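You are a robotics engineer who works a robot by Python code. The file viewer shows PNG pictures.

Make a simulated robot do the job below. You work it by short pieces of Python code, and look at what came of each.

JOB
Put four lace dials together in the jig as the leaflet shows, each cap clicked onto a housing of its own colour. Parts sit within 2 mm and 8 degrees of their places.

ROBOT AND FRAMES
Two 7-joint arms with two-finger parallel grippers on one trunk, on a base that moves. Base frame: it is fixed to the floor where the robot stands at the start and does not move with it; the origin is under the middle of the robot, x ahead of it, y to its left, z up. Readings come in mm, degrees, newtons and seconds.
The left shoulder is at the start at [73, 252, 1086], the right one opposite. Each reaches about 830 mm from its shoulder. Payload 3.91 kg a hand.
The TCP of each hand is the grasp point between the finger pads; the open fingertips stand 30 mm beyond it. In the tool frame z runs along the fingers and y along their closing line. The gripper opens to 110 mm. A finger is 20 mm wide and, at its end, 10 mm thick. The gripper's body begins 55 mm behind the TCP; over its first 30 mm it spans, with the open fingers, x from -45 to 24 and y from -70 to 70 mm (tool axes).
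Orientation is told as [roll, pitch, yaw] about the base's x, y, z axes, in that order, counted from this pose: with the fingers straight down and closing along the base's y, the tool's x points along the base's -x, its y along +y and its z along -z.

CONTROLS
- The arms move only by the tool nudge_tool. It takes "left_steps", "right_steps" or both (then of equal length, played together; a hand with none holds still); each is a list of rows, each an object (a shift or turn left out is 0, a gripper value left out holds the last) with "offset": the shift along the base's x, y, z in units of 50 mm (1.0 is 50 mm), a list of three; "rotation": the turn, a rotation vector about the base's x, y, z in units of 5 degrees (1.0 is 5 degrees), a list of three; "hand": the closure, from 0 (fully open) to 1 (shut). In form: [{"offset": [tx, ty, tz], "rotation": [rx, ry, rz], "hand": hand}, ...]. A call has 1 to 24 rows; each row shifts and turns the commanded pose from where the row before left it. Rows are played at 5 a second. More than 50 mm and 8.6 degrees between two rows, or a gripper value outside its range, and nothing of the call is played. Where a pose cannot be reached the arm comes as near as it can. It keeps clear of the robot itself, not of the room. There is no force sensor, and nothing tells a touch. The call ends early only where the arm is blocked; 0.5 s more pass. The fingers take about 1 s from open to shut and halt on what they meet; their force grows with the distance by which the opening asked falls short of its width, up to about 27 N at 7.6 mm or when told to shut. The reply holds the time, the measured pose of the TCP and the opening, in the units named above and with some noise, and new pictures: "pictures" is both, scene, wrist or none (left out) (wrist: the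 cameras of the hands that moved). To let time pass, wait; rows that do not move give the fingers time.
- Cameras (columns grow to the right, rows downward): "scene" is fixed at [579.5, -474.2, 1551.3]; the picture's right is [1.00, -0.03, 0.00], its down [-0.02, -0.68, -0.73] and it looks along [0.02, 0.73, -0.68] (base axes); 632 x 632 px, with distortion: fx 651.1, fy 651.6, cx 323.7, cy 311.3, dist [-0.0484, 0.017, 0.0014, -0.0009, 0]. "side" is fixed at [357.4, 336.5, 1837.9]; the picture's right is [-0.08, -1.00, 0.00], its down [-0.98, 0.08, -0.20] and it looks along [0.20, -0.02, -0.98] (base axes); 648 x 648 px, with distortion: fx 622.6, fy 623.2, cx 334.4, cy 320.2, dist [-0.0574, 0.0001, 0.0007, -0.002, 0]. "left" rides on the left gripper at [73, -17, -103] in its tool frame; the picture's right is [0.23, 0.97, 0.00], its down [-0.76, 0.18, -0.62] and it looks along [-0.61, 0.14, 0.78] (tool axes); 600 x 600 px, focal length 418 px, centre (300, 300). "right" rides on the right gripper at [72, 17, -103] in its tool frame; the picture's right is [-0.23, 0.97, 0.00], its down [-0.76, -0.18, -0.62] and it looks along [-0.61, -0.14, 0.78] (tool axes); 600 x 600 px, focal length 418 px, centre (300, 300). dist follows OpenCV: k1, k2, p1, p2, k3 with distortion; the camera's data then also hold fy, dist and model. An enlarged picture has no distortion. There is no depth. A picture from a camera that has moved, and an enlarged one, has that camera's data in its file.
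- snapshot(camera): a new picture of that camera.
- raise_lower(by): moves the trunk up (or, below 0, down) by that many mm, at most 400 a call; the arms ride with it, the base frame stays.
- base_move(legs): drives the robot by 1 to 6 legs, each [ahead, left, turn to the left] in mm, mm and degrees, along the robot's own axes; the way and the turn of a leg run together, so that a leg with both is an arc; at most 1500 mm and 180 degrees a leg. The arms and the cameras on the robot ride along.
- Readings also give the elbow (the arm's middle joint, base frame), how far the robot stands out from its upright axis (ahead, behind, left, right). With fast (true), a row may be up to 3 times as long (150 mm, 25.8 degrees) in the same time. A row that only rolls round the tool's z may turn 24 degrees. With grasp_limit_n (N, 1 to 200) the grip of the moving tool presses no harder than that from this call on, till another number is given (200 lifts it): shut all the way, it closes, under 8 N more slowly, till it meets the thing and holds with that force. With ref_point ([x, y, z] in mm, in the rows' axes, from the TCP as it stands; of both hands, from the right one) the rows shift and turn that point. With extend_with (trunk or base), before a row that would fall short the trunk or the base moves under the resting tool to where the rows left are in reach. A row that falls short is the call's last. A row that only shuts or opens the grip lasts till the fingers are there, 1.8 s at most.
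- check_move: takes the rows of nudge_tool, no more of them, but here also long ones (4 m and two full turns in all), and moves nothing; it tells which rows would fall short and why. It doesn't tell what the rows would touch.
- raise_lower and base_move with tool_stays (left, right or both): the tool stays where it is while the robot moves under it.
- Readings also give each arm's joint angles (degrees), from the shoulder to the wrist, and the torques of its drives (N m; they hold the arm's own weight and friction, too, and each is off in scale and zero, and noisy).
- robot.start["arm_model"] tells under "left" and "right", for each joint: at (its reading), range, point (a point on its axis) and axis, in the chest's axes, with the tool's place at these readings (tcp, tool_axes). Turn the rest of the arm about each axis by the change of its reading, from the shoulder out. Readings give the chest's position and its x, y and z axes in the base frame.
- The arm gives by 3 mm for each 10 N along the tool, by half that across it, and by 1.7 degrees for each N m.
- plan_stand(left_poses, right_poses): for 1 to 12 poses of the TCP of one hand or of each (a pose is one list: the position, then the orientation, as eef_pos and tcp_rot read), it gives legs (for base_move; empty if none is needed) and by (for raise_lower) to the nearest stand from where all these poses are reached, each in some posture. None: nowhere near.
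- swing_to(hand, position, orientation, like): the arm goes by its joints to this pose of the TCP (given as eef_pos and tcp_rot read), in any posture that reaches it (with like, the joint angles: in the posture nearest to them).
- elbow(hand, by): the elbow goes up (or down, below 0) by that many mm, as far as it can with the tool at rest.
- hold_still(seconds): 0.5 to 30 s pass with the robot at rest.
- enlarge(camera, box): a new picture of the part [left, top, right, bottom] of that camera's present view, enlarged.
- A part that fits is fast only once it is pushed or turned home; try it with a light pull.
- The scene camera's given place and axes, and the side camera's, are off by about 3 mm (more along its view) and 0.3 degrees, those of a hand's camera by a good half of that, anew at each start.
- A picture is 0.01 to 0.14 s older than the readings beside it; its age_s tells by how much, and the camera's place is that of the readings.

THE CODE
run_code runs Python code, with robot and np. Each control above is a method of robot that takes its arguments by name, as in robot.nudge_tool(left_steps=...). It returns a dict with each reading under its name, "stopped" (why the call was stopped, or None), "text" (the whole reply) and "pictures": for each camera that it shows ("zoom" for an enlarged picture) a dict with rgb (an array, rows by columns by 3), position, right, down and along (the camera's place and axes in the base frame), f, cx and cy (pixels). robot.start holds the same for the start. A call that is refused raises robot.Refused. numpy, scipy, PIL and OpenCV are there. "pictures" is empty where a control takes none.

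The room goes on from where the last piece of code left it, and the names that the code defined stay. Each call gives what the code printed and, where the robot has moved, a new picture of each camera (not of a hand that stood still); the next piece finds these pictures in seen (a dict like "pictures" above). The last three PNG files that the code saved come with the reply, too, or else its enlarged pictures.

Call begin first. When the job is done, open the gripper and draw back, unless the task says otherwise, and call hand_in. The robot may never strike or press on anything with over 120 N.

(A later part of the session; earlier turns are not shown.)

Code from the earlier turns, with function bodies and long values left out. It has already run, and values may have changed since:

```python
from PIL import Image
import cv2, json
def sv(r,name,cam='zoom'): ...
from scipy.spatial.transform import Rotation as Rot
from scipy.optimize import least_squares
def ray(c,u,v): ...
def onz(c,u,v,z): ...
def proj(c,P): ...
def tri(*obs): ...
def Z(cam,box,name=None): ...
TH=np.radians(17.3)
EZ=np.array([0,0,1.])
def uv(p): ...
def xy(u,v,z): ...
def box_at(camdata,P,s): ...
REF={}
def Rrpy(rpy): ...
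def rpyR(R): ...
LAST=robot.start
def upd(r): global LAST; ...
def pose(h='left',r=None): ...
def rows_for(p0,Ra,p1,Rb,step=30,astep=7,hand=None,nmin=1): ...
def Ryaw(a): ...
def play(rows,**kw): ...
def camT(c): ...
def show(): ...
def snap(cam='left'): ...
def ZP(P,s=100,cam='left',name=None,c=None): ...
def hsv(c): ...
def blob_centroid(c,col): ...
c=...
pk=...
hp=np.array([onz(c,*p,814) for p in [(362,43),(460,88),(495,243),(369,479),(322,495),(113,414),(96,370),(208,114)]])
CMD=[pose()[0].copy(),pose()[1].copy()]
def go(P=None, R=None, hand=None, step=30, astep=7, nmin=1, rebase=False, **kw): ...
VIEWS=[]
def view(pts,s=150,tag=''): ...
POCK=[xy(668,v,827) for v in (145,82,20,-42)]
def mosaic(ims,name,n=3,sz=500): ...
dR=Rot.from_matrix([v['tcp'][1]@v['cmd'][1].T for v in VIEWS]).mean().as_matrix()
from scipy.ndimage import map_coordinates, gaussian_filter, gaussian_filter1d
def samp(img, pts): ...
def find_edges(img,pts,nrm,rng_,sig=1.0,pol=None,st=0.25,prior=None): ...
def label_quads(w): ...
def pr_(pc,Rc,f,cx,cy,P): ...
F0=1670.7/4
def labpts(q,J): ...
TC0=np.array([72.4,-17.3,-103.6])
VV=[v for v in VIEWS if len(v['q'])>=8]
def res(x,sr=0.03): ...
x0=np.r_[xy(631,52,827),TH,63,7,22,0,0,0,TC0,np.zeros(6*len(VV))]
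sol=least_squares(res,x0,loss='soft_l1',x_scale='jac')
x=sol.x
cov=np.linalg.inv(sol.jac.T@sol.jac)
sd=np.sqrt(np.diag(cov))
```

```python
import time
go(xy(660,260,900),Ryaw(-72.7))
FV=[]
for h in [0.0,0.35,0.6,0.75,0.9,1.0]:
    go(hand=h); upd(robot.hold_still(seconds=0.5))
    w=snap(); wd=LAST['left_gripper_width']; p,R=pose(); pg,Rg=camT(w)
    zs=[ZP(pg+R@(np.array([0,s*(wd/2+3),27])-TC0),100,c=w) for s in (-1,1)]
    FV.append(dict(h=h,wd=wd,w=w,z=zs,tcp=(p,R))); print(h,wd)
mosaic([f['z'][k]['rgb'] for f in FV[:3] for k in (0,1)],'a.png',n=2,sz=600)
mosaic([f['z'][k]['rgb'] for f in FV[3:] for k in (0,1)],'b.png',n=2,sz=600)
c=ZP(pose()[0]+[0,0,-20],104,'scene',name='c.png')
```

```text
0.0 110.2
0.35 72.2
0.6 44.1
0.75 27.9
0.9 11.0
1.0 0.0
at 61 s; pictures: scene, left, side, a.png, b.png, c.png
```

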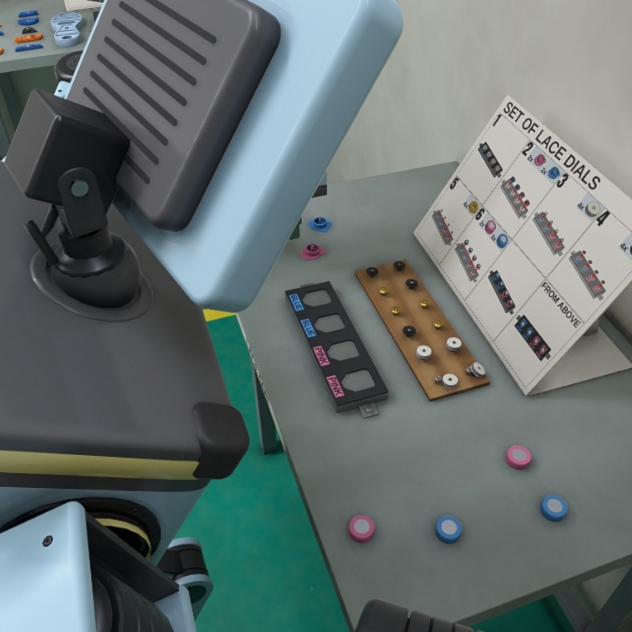

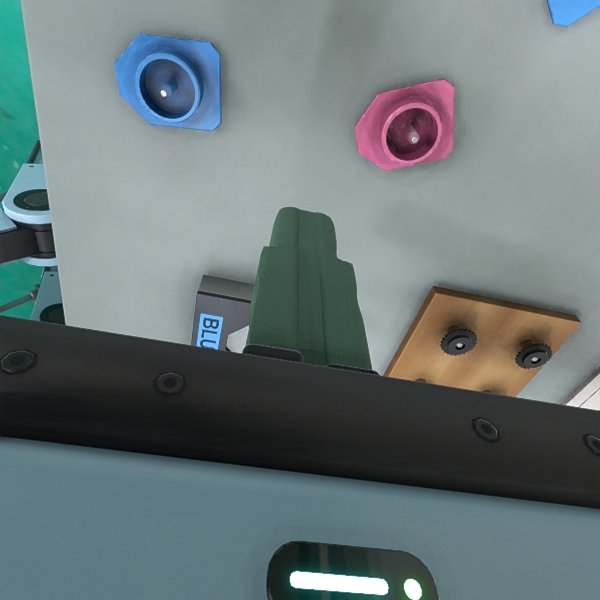

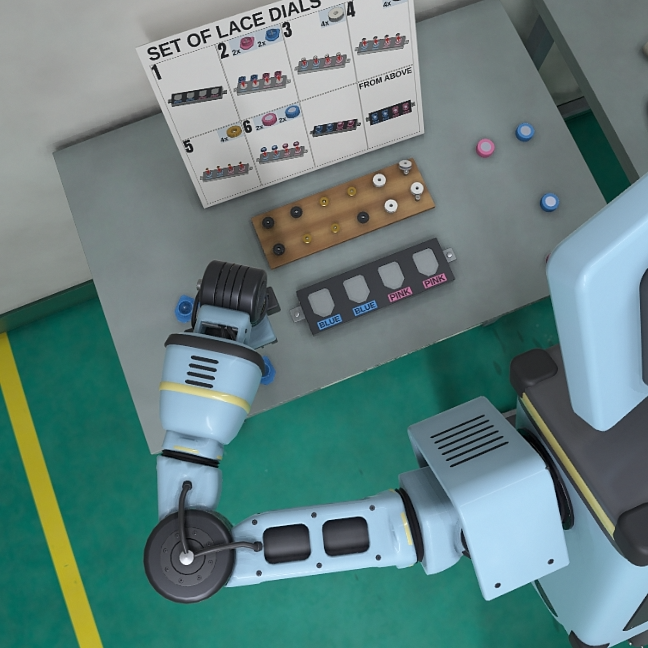

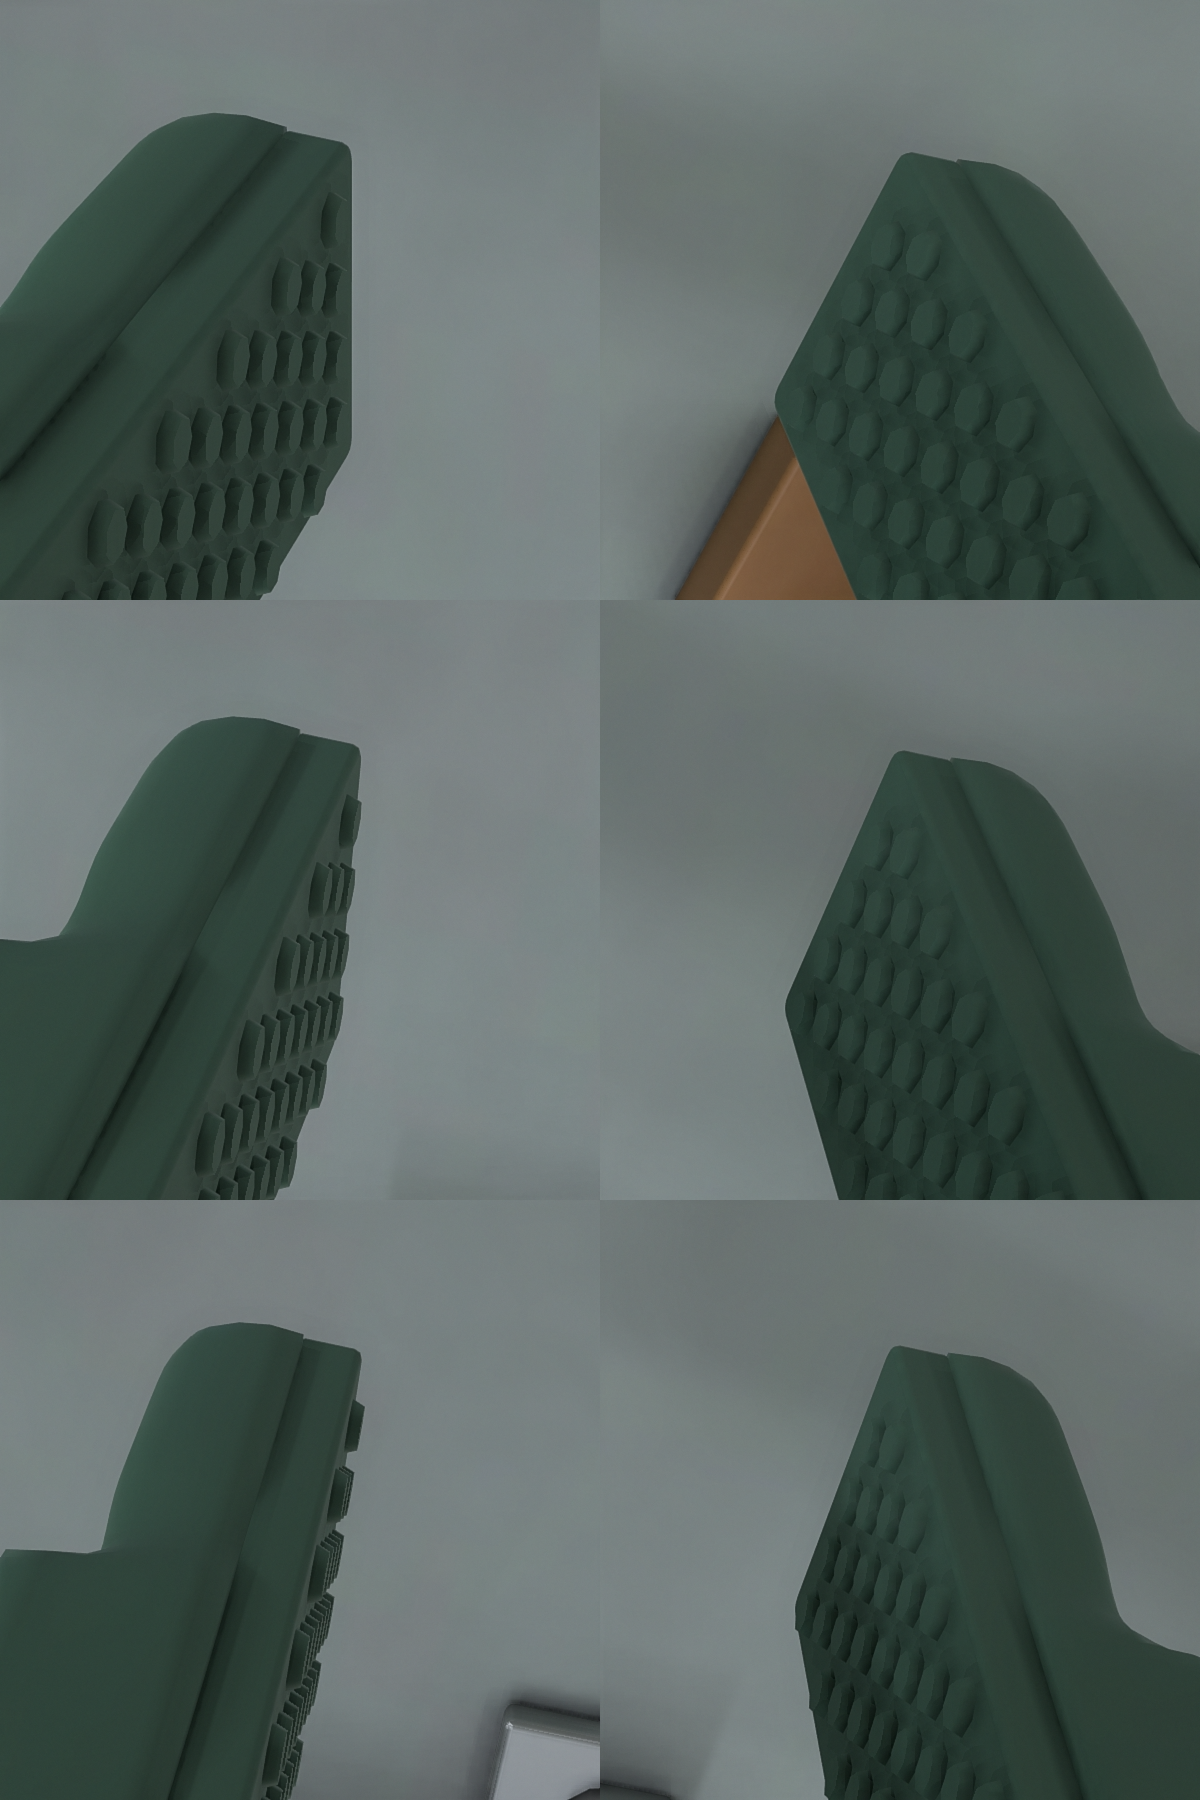

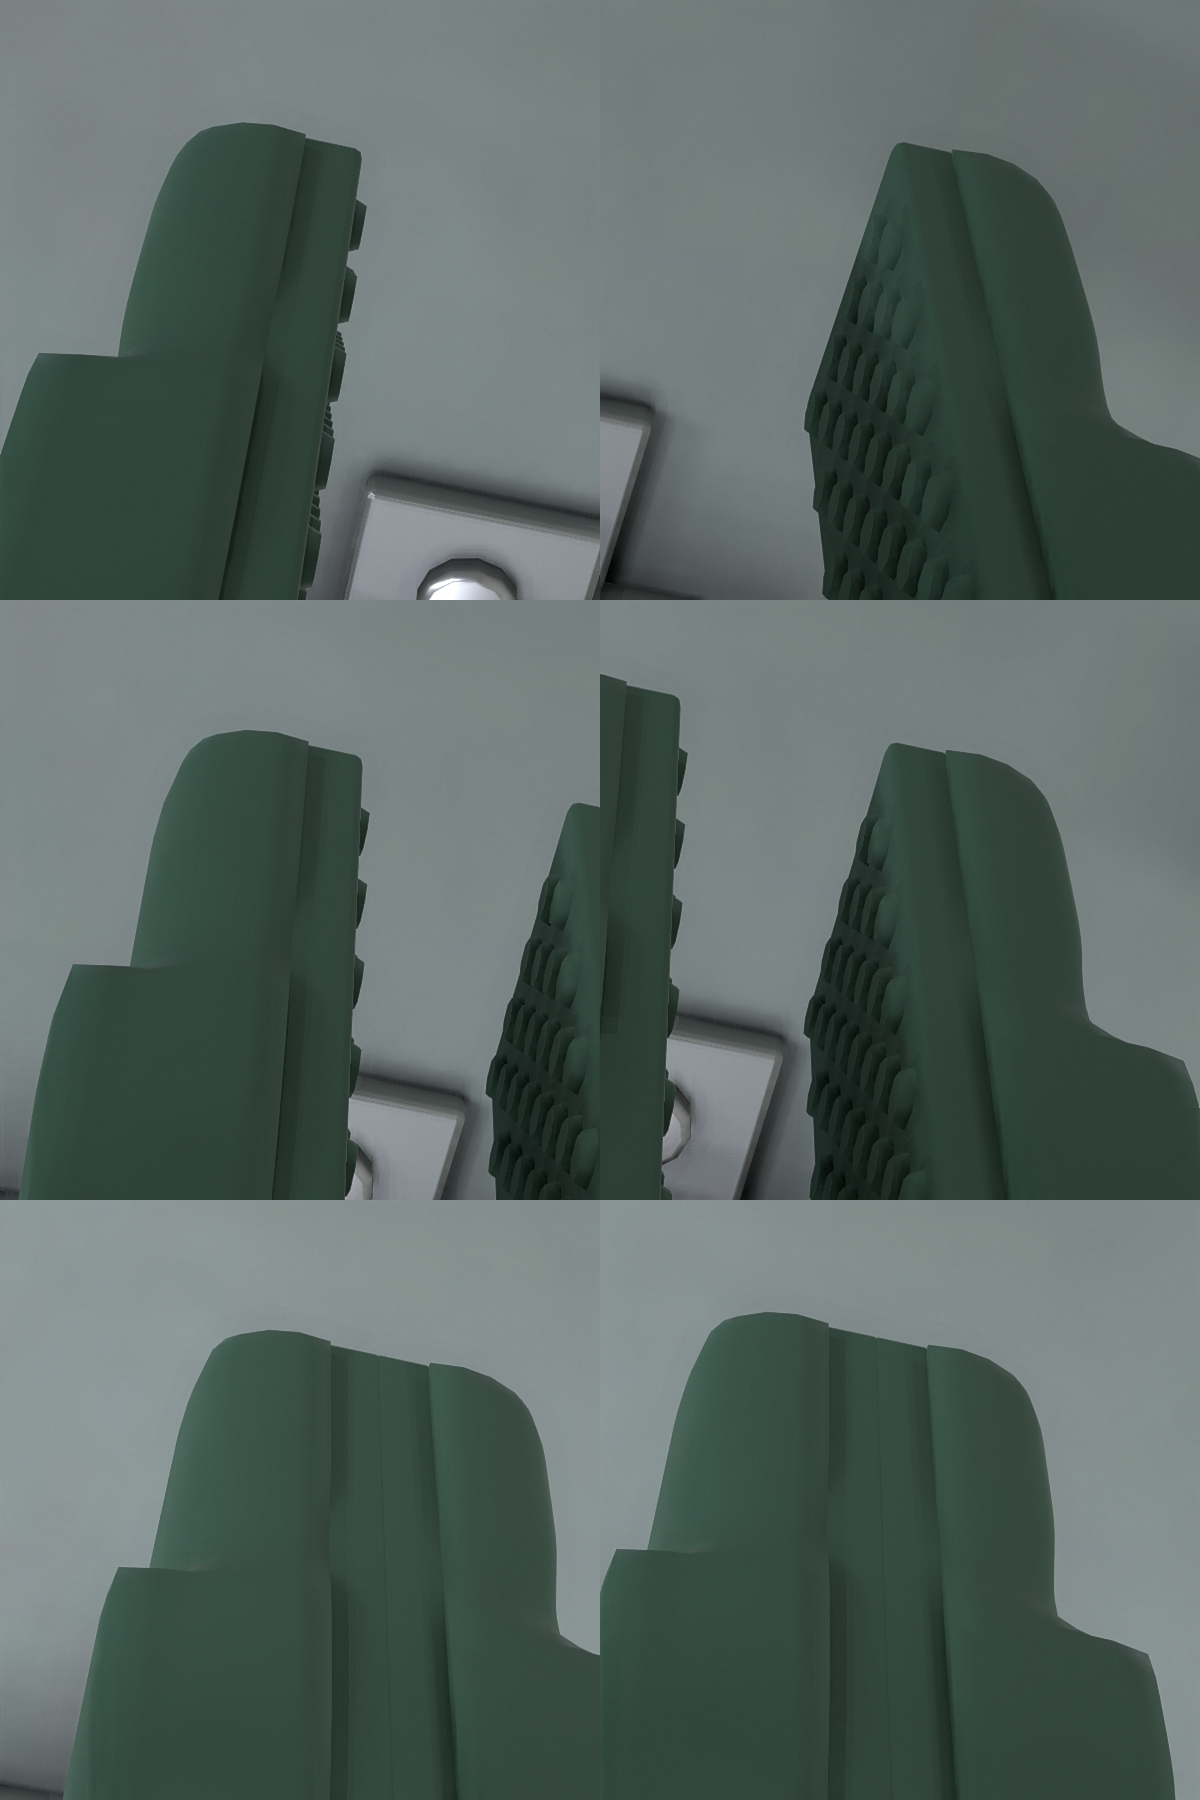

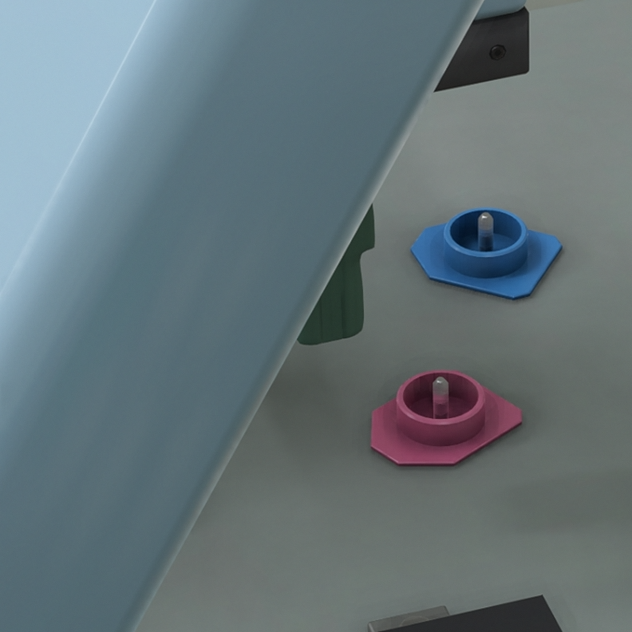

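```python
DR=Rot.from_rotvec(np.radians(x[7:10])).as_matrix(); J=x[:7].copy(); TC=x[10:13].copy()
RG=Rot.from_matrix([v['tcp'][1].T@camT(v['w'])[1] for v in VIEWS]).mean().as_matrix()
RCT=RG@DR
near=[[(352,145),(304,151)],[(361,145),(297,149)],[(363,151),(293,144)],[(362,150),(296,141)],[(363,157),(290,141)],[(379,156),(276,138)]]
notch=[[(287,127),(358,159)],[(300,129),(351,157)],[(303,134),(348,153)],[(305,134),(352,149)],[(308,141),(346,150)],[(330,141),(328,145)]]
def rs(p,dat):
    r=[]
    for f,nn in zip(FV,dat):
        for s,c,px in zip((-1,1),f['z'],nn):
            P=np.array([[p[0],p[1]+s*(f['wd']/2+p[3]),p[2]]])
            r.append(pr_(np.zeros(3),RCT,c['f'],c['cx'],c['cy'],P)[0]-px)
    return np.concatenate(r)
for dat in (near,notch):
    s_=least_squares(rs,[-62,17,133,0],args=(dat,)); print(s_.x, s_.x[:3]+TC, s_.fun.round(1))
for f,k,px in [(0,0,(352,447)),(0,1,(173,400)),(1,1,(184,407))]:
    c=FV[f]['z'][k]; d=RCT@np.array([(px[0]-c['cx'])/c['f'],(px[1]-c['cy'])/c['f'],1]); print(d/d[2]*s_.x[2]+TC)
```

```text
[-63.26  17.33 133.64   0.48] [ 9.75 -0.6  30.05] [-2.7  0.1  2.7 -0.7  0.5  1.9  0.2 -0.5  1.5  0.6 -2.  -0.6  5.   1.4 -3.9 -1.3  4.3  0.9 -4.5 -0.6 -9.1 -2.4  8.   1. ]
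[-62.67  17.23 132.86   3.66] [10.34 -0.7  29.27] [ -3.7   0.2   3.4  -0.7   0.4   1.    0.9  -0.5   3.8   1.6  -2.4  -1.6   6.2   1.8  -5.3  -1.4   5.3   1.7  -6.1  -1.8 -12.9  -2.4  10.4   1.8]
[ -8.78 -55.82  29.27]
[-9.16 54.41 29.27]
[-9.15 35.63 29.27]
at 61 s; pictures: none, as the robot has not moved
```

```python
for dat in (near,notch):
    s_=least_squares(rs,[-62,17,133,0],args=(dat[:5],)); print(s_.x, s_.x[:3]+TC, s_.fun.round(1))
go(hand=0.0)
HP=[np.array([605,566.7,815]),np.array([589,482.8,815]),np.array([482.4,520.6,815]),np.array([489.6,444.8,815])]
HV=[]
for u,v,z,yaw in [(680,250,930,-72.7),(700,230,960,-20),(650,260,930,17.3),(720,310,900,17.3),(660,290,930,100),(660,240,1040,60)]:
    go(xy(u,v,z),Ryaw(yaw)); HV.append(view(HP,130)); HV[-1]['q']=label_quads(HV[-1]['w']); print(len(HV[-1]['z']),len(HV[-1]['q'])//4)
mosaic([v['w']['rgb'] for v in HV],'a.png')
```

```text
[-63.82  17.47 134.83   0.83] [ 9.19 -0.46 31.24] [-0.1  0.6  0.4 -1.4  0.   1.7  0.4 -0.6 -1.  -0.   0.1 -0.2  1.3  0.5 -0.5 -0.7 -0.7 -0.2  0.1  0.2]
[-63.42  17.43 134.46   4.16] [ 9.59 -0.5  30.87] [-0.1  0.9  0.2 -1.4 -0.3  0.9  1.1 -0.5  0.2  0.8  0.4 -1.   1.   0.7 -0.9 -0.5 -1.6  0.3  0.1 -0.5]
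2 1
2 1
4 1
2 0
4 0
4 0
at 76 s; pictures: scene, left, side, a.png
```

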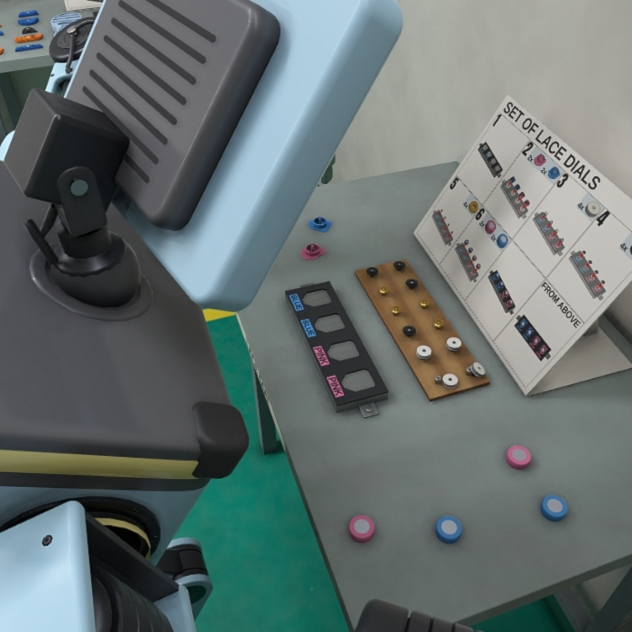

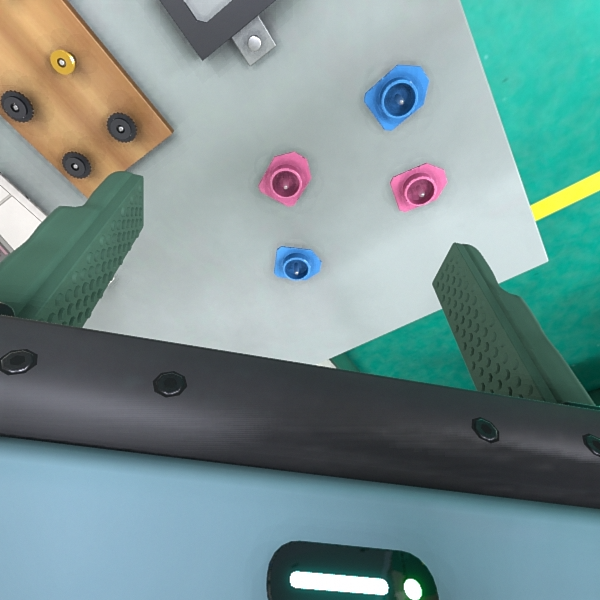

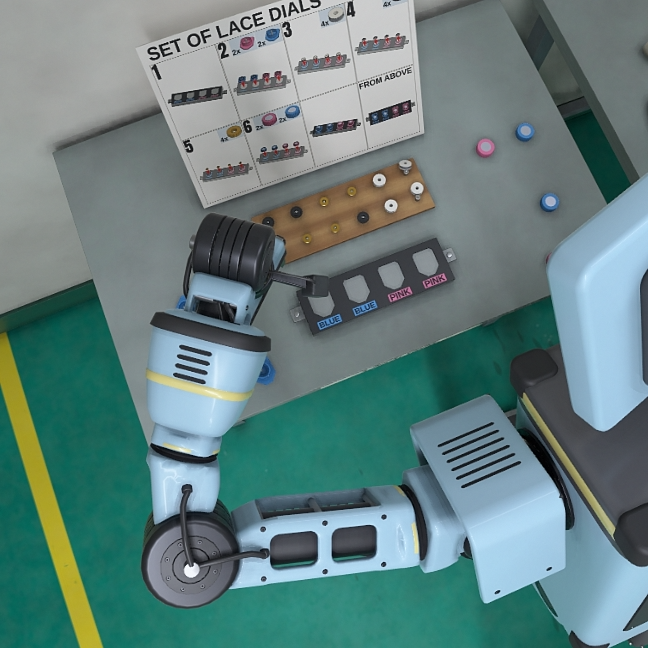

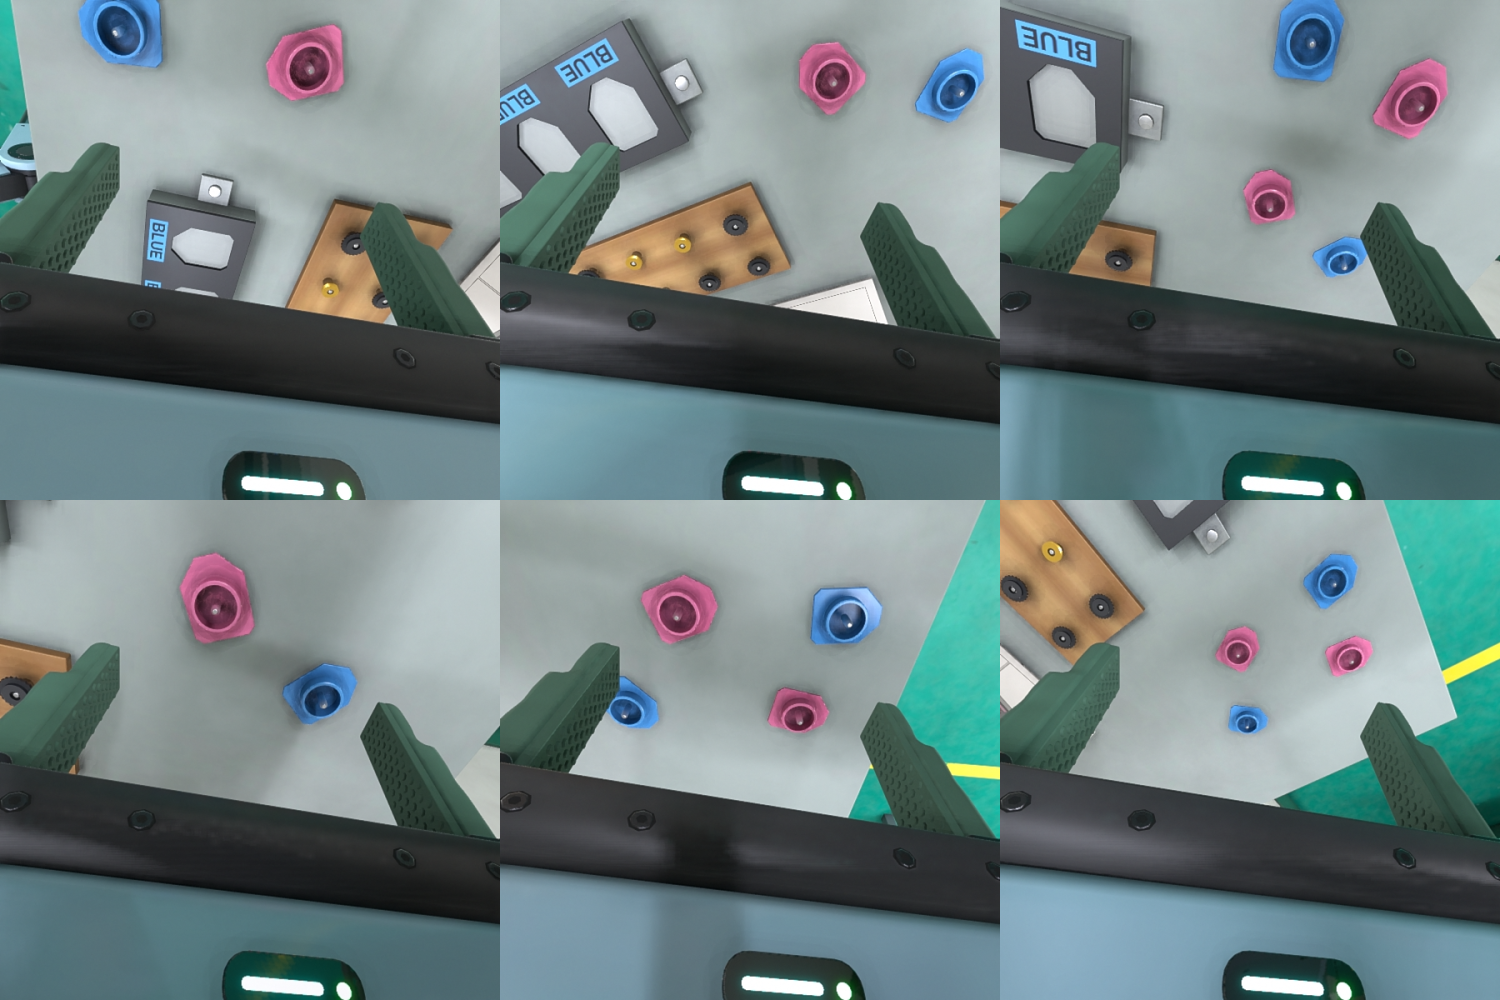

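```python
TC=np.array([73.2,-17.45,-104.7])   # camera in my tool frame (tips at z=30)
TCg=np.array([72.2,-17.0,-103.4])
def camfix(w,tcp):
    pg,Rg=camT(w); Rc=Rg@DR; R=Rc@RCT.T
    pc=0.5*(tcp[0]+R@TC)+0.5*(pg+R@(TC-TCg))
    return pc,Rc,R
def mk(c,pc,Rc):
    d=dict(rgb=c['rgb'],f=c['f'] if c['f']>420 else F0,cx=c['cx'],cy=c['cy'],pc=pc.copy(),Rc=Rc,img=gaussian_filter(c['rgb'].astype(np.float32),(0.5,0.5,0)))
    H=cv2.cvtColor(c['rgb'],cv2.COLOR_RGB2HSV)
    g=((H[...,0]>60)&(H[...,0]<90)&(H[...,1]>55)).astype(np.uint8); g=cv2.morphologyEx(g,cv2.MORPH_OPEN,np.ones((3,3),np.uint8))
    k=int(max(3,d['f']/F0*1.2))*2+1
    d['bad']=cv2.dilate(g,np.ones((k,k),np.uint8)); return d
def pj(c,P,dp=0): return pr_(c['pc']+dp,c['Rc'],c['f'],c['cx'],c['cy'],np.atleast_2d(P))
def bp(c,u,v,z):
    d=c['Rc']@np.array([(u-c['cx'])/c['f'],(v-c['cy'])/c['f'],1]); return c['pc']+d*(z-c['pc'][2])/d[2]
def circ(C,r,a0=0,a1=360,n=48,Rm=None):
    a=np.radians(np.linspace(a0,a1,n,endpoint=(a1-a0)<360))
    P=np.stack([r*np.cos(a),r*np.sin(a),0*a],1); T=np.stack([-np.sin(a),np.cos(a),0*a],1)
    if Rm is not None: P=P@Rm.T; T=T@Rm.T
    return np.asarray(C)+P,T
def seg(A,B,n=8,m=0.15):
    t=np.linspace(m,1-m,n)[:,None]; return A+t*(B-A),np.tile((B-A)/np.linalg.norm(B-A),(n,1))
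def toward(c,C,Rm=None):
    d=c['pc']-C
    if Rm is not None: d=Rm.T@d
    return np.degrees(np.arctan2(d[1],d[0]))
def efit(cams,model,x0,rngs=(1.5,0.8,0.4,0.25),prior=None,thr=1.5,sigmm=0.1,verbose=False):
    # model(x,i,cam)-> list of (P,T,pol); pol=+1: brighter outside (right of the tangent seen from above)
    x=np.array(x0,float)
    for rg in rngs:
        obs=[]
        for i,c in enumerate(cams):
            o=[]
            for P,T,pol in model(x,i,c):
                p=pj(c,P); t=pj(c,P+0.05*T)-p; t/=np.linalg.norm(t,axis=1,keepdims=True); n=np.stack([-t[:,1],t[:,0]],1)
                sc=c['f']/np.mean((P-c['pc'])@c['Rc'][:,2])
                e,s=find_edges(c['img'],p,n,max(rg*sc,1.2),max(0.7,sigmm*sc),pol=pol,st=0.5,prior=max(rg*sc,1.2))
                Hh,Ww=c['bad'].shape; ins=(p[:,0]>4)&(p[:,0]<Ww-4)&(p[:,1]>4)&(p[:,1]<Hh-4)
                ei=np.clip(e.astype(int),0,Ww-1); pi_=np.clip(p.astype(int),0,Ww-1)
                ok=ins&(s>thr)&(c['bad'][ei[:,1],ei[:,0]]==0)&(c['bad'][pi_[:,1],pi_[:,0]]==0)
                o.append((e,n,ok,sc))
            obs.append(o)
        def f(x):
            r=[]
            for i,c in enumerate(cams):
                for (P,T,_),(e,n,ok,sc) in zip(model(x,i,c),obs[i]):
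                    r.append((((pj(c,P)-e)*n).sum(1)/sc)[ok]/max(0.04,rg/6))
            if prior: r.append(prior(x))
            return np.concatenate(r)
        s_=least_squares(f,x,loss='cauchy',max_nfev=30,diff_step=None); x=s_.x
    r=s_.fun*max(0.04,rg/6)
    info=dict(n=len(r),tot=sum(len(o[2]) for oo in obs for o in oo),inl=int((np.abs(r)<0.1).sum()),med=float(np.median(np.abs(r))) if len(r) else 9,obs=obs,cams=cams,model=model,x=x,sol=s_)
    return x,info
def overlay(info,i=0,extra=None):
    c=info['cams'][i]; im=np.ascontiguousarray(c['rgb'].copy())
    for (P,T,_),(e,n,ok,sc) in zip(info['model'](info['x'],i,c),info['obs'][i]):
        for p,ee,k in zip(pj(c,P),e,ok):
            good=k and np.linalg.norm(p-ee)/sc<0.15
            cv2.circle(im,tuple(np.round((p-0.5)*8).astype(int).tolist()),12,(0,255,0) if good else (255,0,0),-1,cv2.LINE_AA,3)
    if extra is not None:
        for p in pj(c,extra): cv2.circle(im,tuple(np.round((p-0.5)*8).astype(int).tolist()),14,(255,255,0),-1,cv2.LINE_AA,3)
    return im
def st(info): return 'inl %d/%d/%d med %.3f'%(info['inl'],info['n'],info['tot'],info['med'])
for v in HV: v['pc'],v['Rc'],v['R']=camfix(v['w'],v['tcp']); v['c']=[mk(c,v['pc'],v['Rc']) for c in v['z']]; v['cw']=mk(v['w'],v['pc'],v['Rc'])
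mosaic([HV[3]['z'][0]['rgb'],HV[3]['z'][1]['rgb'],HV[4]['z'][1]['rgb'],HV[0]['z'][0]['rgb']],'a.png',n=2,sz=600)
```

```text
at 76 s; pictures: a.png
```

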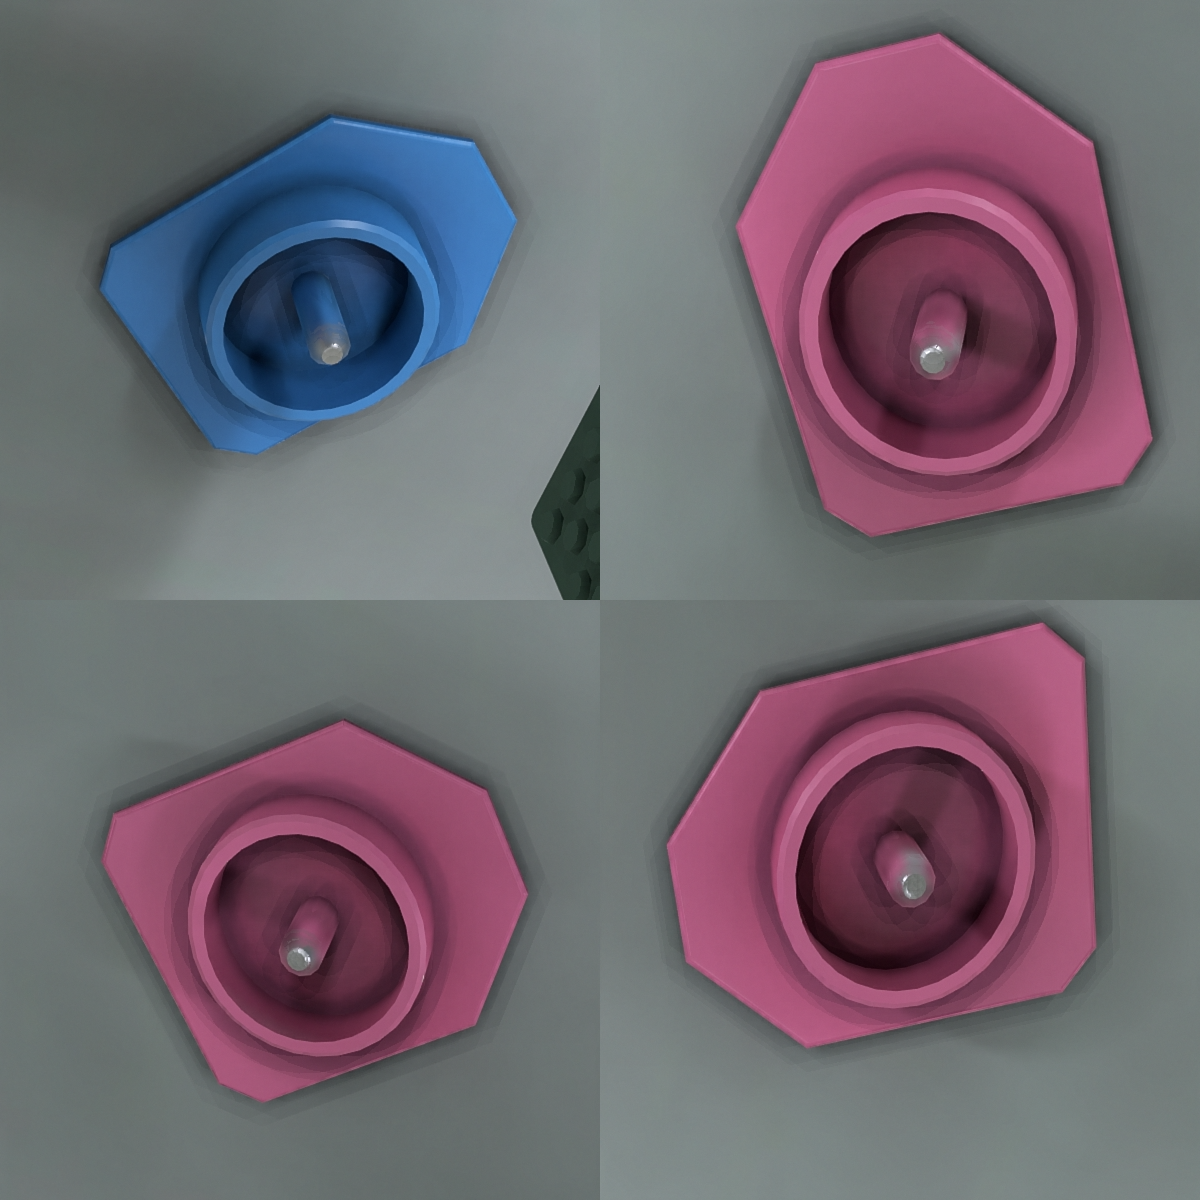

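```python
def tri2(*obs):
    A=np.zeros((3,3));b=np.zeros(3);rs_=[]
    for c,u,v in obs:
        d=c['Rc']@np.array([(u-c['cx'])/c['f'],(v-c['cy'])/c['f'],1]); d/=np.linalg.norm(d); o=c['pc']
        M=np.eye(3)-np.outer(d,d);A+=M;b+=M@o;rs_.append((o,M))
    p=np.linalg.solve(A,b); return p,np.array([np.linalg.norm(M@(p-o)) for o,M in rs_])
cA,cB,cC=HV[3]['c'][1],HV[4]['c'][1],HV[0]['c'][0]
tip,e=tri2((cA,333,359),(cB,298,358),(cC,314,286)); print(tip,e)
A_=[(137,227),(216,64),(339,34),(492,144),(552,438),(523,484),(273,537),(225,511)]
B_=[(344,120),(487,190),(528,294),(476,425),(265,502),(220,482),(102,262),(114,213)]
C_=[(208,448),(86,362),(68,246),(160,91),(442,23),(485,58),(496,346),(461,393)]
PP=np.array([tri2((cA,*a),(cB,*b),(cC,*c_))[0] for a,b,c_ in zip(A_,B_,C_)])
ax=(PP[5]+PP[6]-PP[1]-PP[2]); ax[2]=0; ax/=np.linalg.norm(ax); ay=np.cross(EZ,ax)
print(np.degrees(np.arctan2(ax[1],ax[0]))); print(np.stack([(PP-tip)@ax,(PP-tip)@ay,PP[:,2]],1))
for z in (812,814,816): print(z,[bp(c_,*p,z) for c_,p in [(cA,(337,335)),(cB,(306,339)),(cC,(305,268))]], np.linalg.norm(bp(cA,218,325,z)-bp(cA,456,345,z)))
```

```text
[589.28 486.38 815.5 ] [0.62 0.25 0.46]
42.85694384353336
[[-11.99 -18.03 799.72]
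 [-24.12  -5.97 799.85]
 [-24.07   6.06 800.06]
 [-12.04  18.14 800.14]
 [ 16.9   18.09 800.12]
 [ 21.16  14.02 799.7 ]
 [ 21.08 -13.93 800.01]
 [ 17.05 -18.13 800.05]]
812 [array([588.81, 485.84, 812.  ]), array([589.02, 485.14, 812.  ]), array([587.89, 487.18, 812.  ])] 22.90557656879541
814 [array([588.21, 485.7 , 814.  ]), array([588.9, 484.4, 814. ]), array([587.42, 487.36, 814.  ])] 22.66813123795892
816 [array([587.62, 485.56, 816.  ]), array([588.78, 483.67, 816.  ]), array([586.96, 487.53, 816.  ])] 22.430685907122584
at 76 s; pictures: none, as the robot has not moved
```

```python
FL=np.array([[-12,-18],[17,-18],[21,-14],[21,14],[17,18],[-12,18],[-24,6],[-24,-6]],float)
def Rz(a): a=np.radians(a); return np.array([[np.cos(a),-np.sin(a),0],[np.sin(a),np.cos(a),0],[0,0,1]])
def housing_curves(c,C,Rm,D,flange=True,pin=True):
    # C: centre of the underside; D=(Ri,Ro,H,tf,Hp,rp,scale)
    Ri,Ro,H,tf,Hp,rp,sc=D; ez=Rm[:,2]; a=toward(c,C,Rm); out=[]
    out.append((*circ(C+H*ez,Ri,0,360,48,Rm),1))
    if flange:
        for j in range(8):
            A=Rm@np.r_[FL[j]*sc,0]+C; B=Rm@np.r_[FL[(j+1)%8]*sc,0]+C; n=np.cross(B-A,ez)
            dz=0 if n@(c['pc']-A)>0 else tf
            P,T=seg(A+dz*ez,B+dz*ez,max(3,int(np.linalg.norm(B-A)/2.5)))
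            # hide points behind the wall
            d=c['pc']-P; t=((C+H*ez-P)@ez)/(d@ez); Q=P+t[:,None]*d
            out.append((P,T,None))
    if pin: out.append((*circ(C+Hp*ez,rp,0,360,12,Rm),-1))
    return out
HD=np.array([11.5,13.2,11.5,1.2,16,1.2,1.0])
def house_init(cw,P0,col):
    # coarse yaw and centre from the colour mask
    H=cv2.cvtColor(cw['rgb'],cv2.COLOR_RGB2HSV)
    m=((H[...,1]>60)&((H[...,0]>150) if col=='p' else ((H[...,0]>95)&(H[...,0]<120)))).astype(np.uint8)
    cs=cv2.findContours(m,cv2.RETR_EXTERNAL,cv2.CHAIN_APPROX_NONE)[0]; p0=pj(cw,P0)[0]
    k=min([k for k in cs if cv2.contourArea(k)>300],key=lambda k:np.linalg.norm(k[:,0].mean(0)-p0))[:,0]+0.5
    W=np.array([bp(cw,*p,P0[2]+0.6)[:2] for p in k[::2]])
    from scipy.spatial import cKDTree
    pts=np.concatenate([FL[j]+np.linspace(0,1,60)[:,None]*(FL[(j+1)%8]-FL[j]) for j in range(8)]); tree=cKDTree(pts); best=None
    for a in range(0,360,30):
        s_=least_squares(lambda y:tree.query((W-y[:2])@Rz(y[2])[:2,:2])[0],np.r_[W.mean(0),a],loss='cauchy',f_scale=0.7,diff_step=1e-4,max_nfev=25)
        if best is None or s_.cost<best.cost: best=s_
    return best.x
HCOL=['b','p','p','b']
HX=np.array([house_init(HV[5]['cw'],np.r_[p[:2],799.5],col) for p,col in zip(HP,HCOL)]); print(HX)
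items=[]
for vi,v in enumerate(HV):
    for c_ in v['c']:
        k=int(np.argmin([np.linalg.norm(pj(c_,np.r_[h[:2],805])[0]-300) for h in HX]))
        try:
            hx=house_init(c_,np.r_[HX[k,:2],799.5],HCOL[k])
            xx,inf=efit([c_],lambda y,i,c:housing_curves(c,np.r_[y[:2],799.5],Rz(y[2]),HD,pin=False),hx,rngs=(1,0.5))
            print(vi,k,xx,st(inf))
            if inf['inl']>35: items.append((vi,k,c_,xx))
        except Exception as ex: print(vi,k,ex)
```

```text
[[604.75 572.61 -23.62]
 [588.54 486.61  43.1 ]
 [480.7  525.95   8.54]
 [487.61 448.22  24.91]]
0 1 [588.65 486.74  42.57] inl 63/103/103 med 0.075
0 3 [488.37 448.64  24.61] inl 61/76/103 med 0.037
1 0 [604.69 571.09 335.38] inl 70/103/103 med 0.039
1 1 [588.33 485.84  42.82] inl 74/103/103 med 0.047
2 0 [604.78 572.12 335.92] inl 58/74/103 med 0.045
2 1 [588.47 486.44  42.78] inl 69/86/103 med 0.055
2 2 [480.84 526.18   8.58] inl 35/96/103 med 0.194
2 3 [487.91 448.07  25.4 ] inl 53/94/103 med 0.091
3 0 [605.98 571.59 -24.26] inl 66/95/103 med 0.036
3 1 [589.6  486.18  42.47] inl 63/103/103 med 0.069
4 0 [605.48 571.18 331.77] inl 54/70/103 med 0.028
4 1 [588.94 486.15  42.56] inl 56/103/103 med 0.085
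4 2 [480.91 525.49   8.4 ] inl 33/67/103 med 0.102
4 3 [488.08 447.62  26.97] inl 51/94/103 med 0.086
5 0 [604.85 571.76 -21.69] inl 60/89/103 med 0.033
5 1 [588.47 486.29  44.14] inl 58/95/103 med 0.061
5 2 [480.94 525.39  10.69] inl 59/82/103 med 0.045
5 3 [487.83 447.96  25.48] inl 59/94/103 med 0.061
at 76 s; pictures: none, as the robot has not moved
```

```python
its=[it for it in items if not(it[0]==2 and it[1] in (0,)) and not (it[0]==4 and it[1]==0)]
HX[:,2]=[-24.3,42.7,8.6,25.0]
def mj(y,i,c,pin=False):
    vi,k=its[i][:2]; h=y[:12].reshape(4,3)[k]; D=HD.copy(); D[[0,2,3]]=y[13:16]; d=y[16:].reshape(-1,3)[vi]
    return housing_curves(c,np.r_[h[:2],y[12]]-d,Rz(h[2]),D,pin=pin)
y0=np.r_[HX.ravel(),799.5,HD[[0,2,3]],np.zeros(18)]
for vi in range(6):
    dd=[HX[k,:2]-xx[:2] for v_,k,_,xx in its if v_==vi]; y0[16+3*vi:18+3*vi]=np.mean(dd,0)
t0=time.time()
y,inf=efit([it[2] for it in its],mj,y0,rngs=(1.2,0.7,0.4,0.25),prior=lambda y:y[16:]/0.45*0.7)
print(y[:12].reshape(4,3),y[12:16],y[16:].reshape(-1,3),st(inf),time.time()-t0)
mosaic([overlay(inf,i) for i in (0,3,7,8,9,13)],'a.png',sz=600)
```

```text
[[605.16 571.81 -24.64]
 [588.71 486.25  42.74]
 [481.11 525.43   8.44]
 [488.05 447.89  24.88]] [801.2   11.54   9.41  -0.05] [[-0.08 -0.46  0.75]
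 [ 0.19  0.24  0.58]
 [ 0.18 -0.11 -0.3 ]
 [-0.91  0.04 -0.04]
 [-0.18  0.55 -0.57]
 [ 0.23 -0.16 -0.04]] inl 1262/1376/1442 med 0.026 11.222053527832031
at 76 s; pictures: a.png
```

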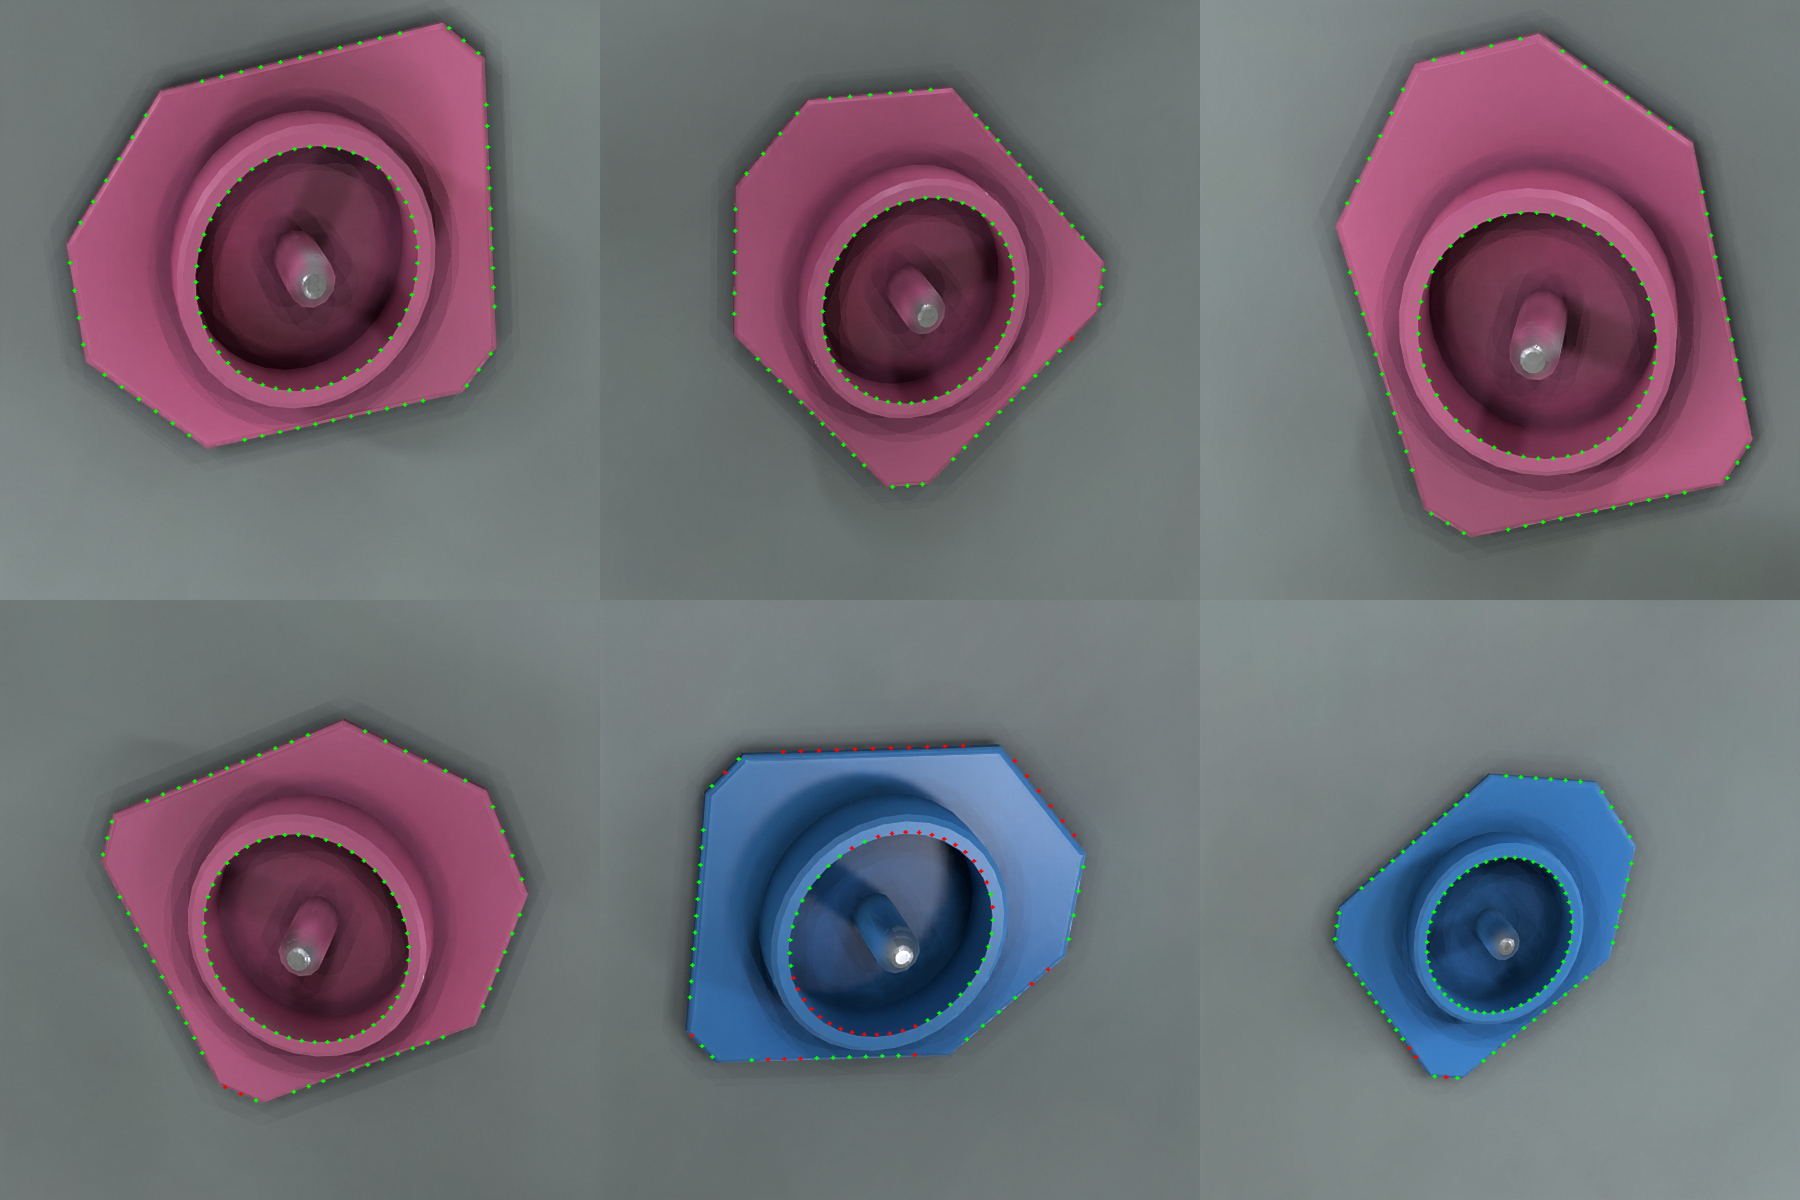

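```python
HX=y[:12].reshape(4,3).copy(); HZ=y[12]; HD[[0,2,3]]=[11.54,9.41,0.0]
def lab_pose(v,freeR=False):
    pc,Rc,R=camfix(v['w'],v['tcp']); q=v['q'] if 'q' in v else label_quads(v['w'])
    if len(q)<4: return pc,Rc
    f=lambda d: np.r_[(pr_(pc+d[:3],Rc@Rot.from_rotvec(np.radians(d[3:])).as_matrix(),F0,300,300,labpts(q,J))-q[:,3:]).ravel()/0.1,d[:3]/1.0,d[3:]/0.03]
    s_=least_squares(f,np.zeros(6),loss='soft_l1'); d=s_.x
    return pc+d[:3],Rc@Rot.from_rotvec(np.radians(d[3:])).as_matrix()
def jigframe():
    a=J[3]; return np.array([np.cos(a),np.sin(a),0]),np.array([-np.sin(a),np.cos(a),0])
def pocket_curves(c,C,Rm,cl,dep,top_only=False):
    out=[]
    for j in range(8):
        A=Rm@np.r_[FL[j],0]+C; B=Rm@np.r_[FL[(j+1)%8],0]+C; n=np.cross(B-A,EZ); n/=np.linalg.norm(n)
        cj=cl[[0,1,2,1,0,3,4,3][j]]
        A=A+n*cj;B=B+n*cj; hid=n@(c['pc']-A)>0
        dz=0 if hid else -dep
        out.append((*seg(A+dz*EZ,B+dz*EZ,max(3,int(np.linalg.norm(B-A)/2.5)),0.2),-1))
    return out
pcs=[];pk_=[]
for v in VIEWS[:5]:
    pc,Rc=lab_pose(v)
    for c_ in v['z']:
        cc=mk(c_,pc,Rc); k=int(np.argmin([np.linalg.norm(pj(cc,p+[0,0,-3])[0]-300) for p in POCK])); pcs.append(cc); pk_.append(k)
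Uj,Vj=jigframe()
def mp(y,i,c): return pocket_curves(c,J[:3]+y[0]*Uj+((1.5-pk_[i])*J[4]+y[1])*Vj,Rz(np.degrees(J[3])+y[2]),y[3:8],y[8])
yp,inf=efit(pcs,mp,[35,0,0,.8,.8,.8,.8,.8,2.5],rngs=(2.5,1.5,0.8,0.4,0.25))
print(yp,st(inf))
mosaic([overlay(inf,i) for i in (0,2,4,8,12,15)],'a.png',sz=600)
```

```text
[ 1047.82 -1093.9     -0.02     0.87  -495.31 -1011.19   171.11  1012.94     3.48] inl 0/0/990 med 9.000
at 76 s; pictures: a.png
```

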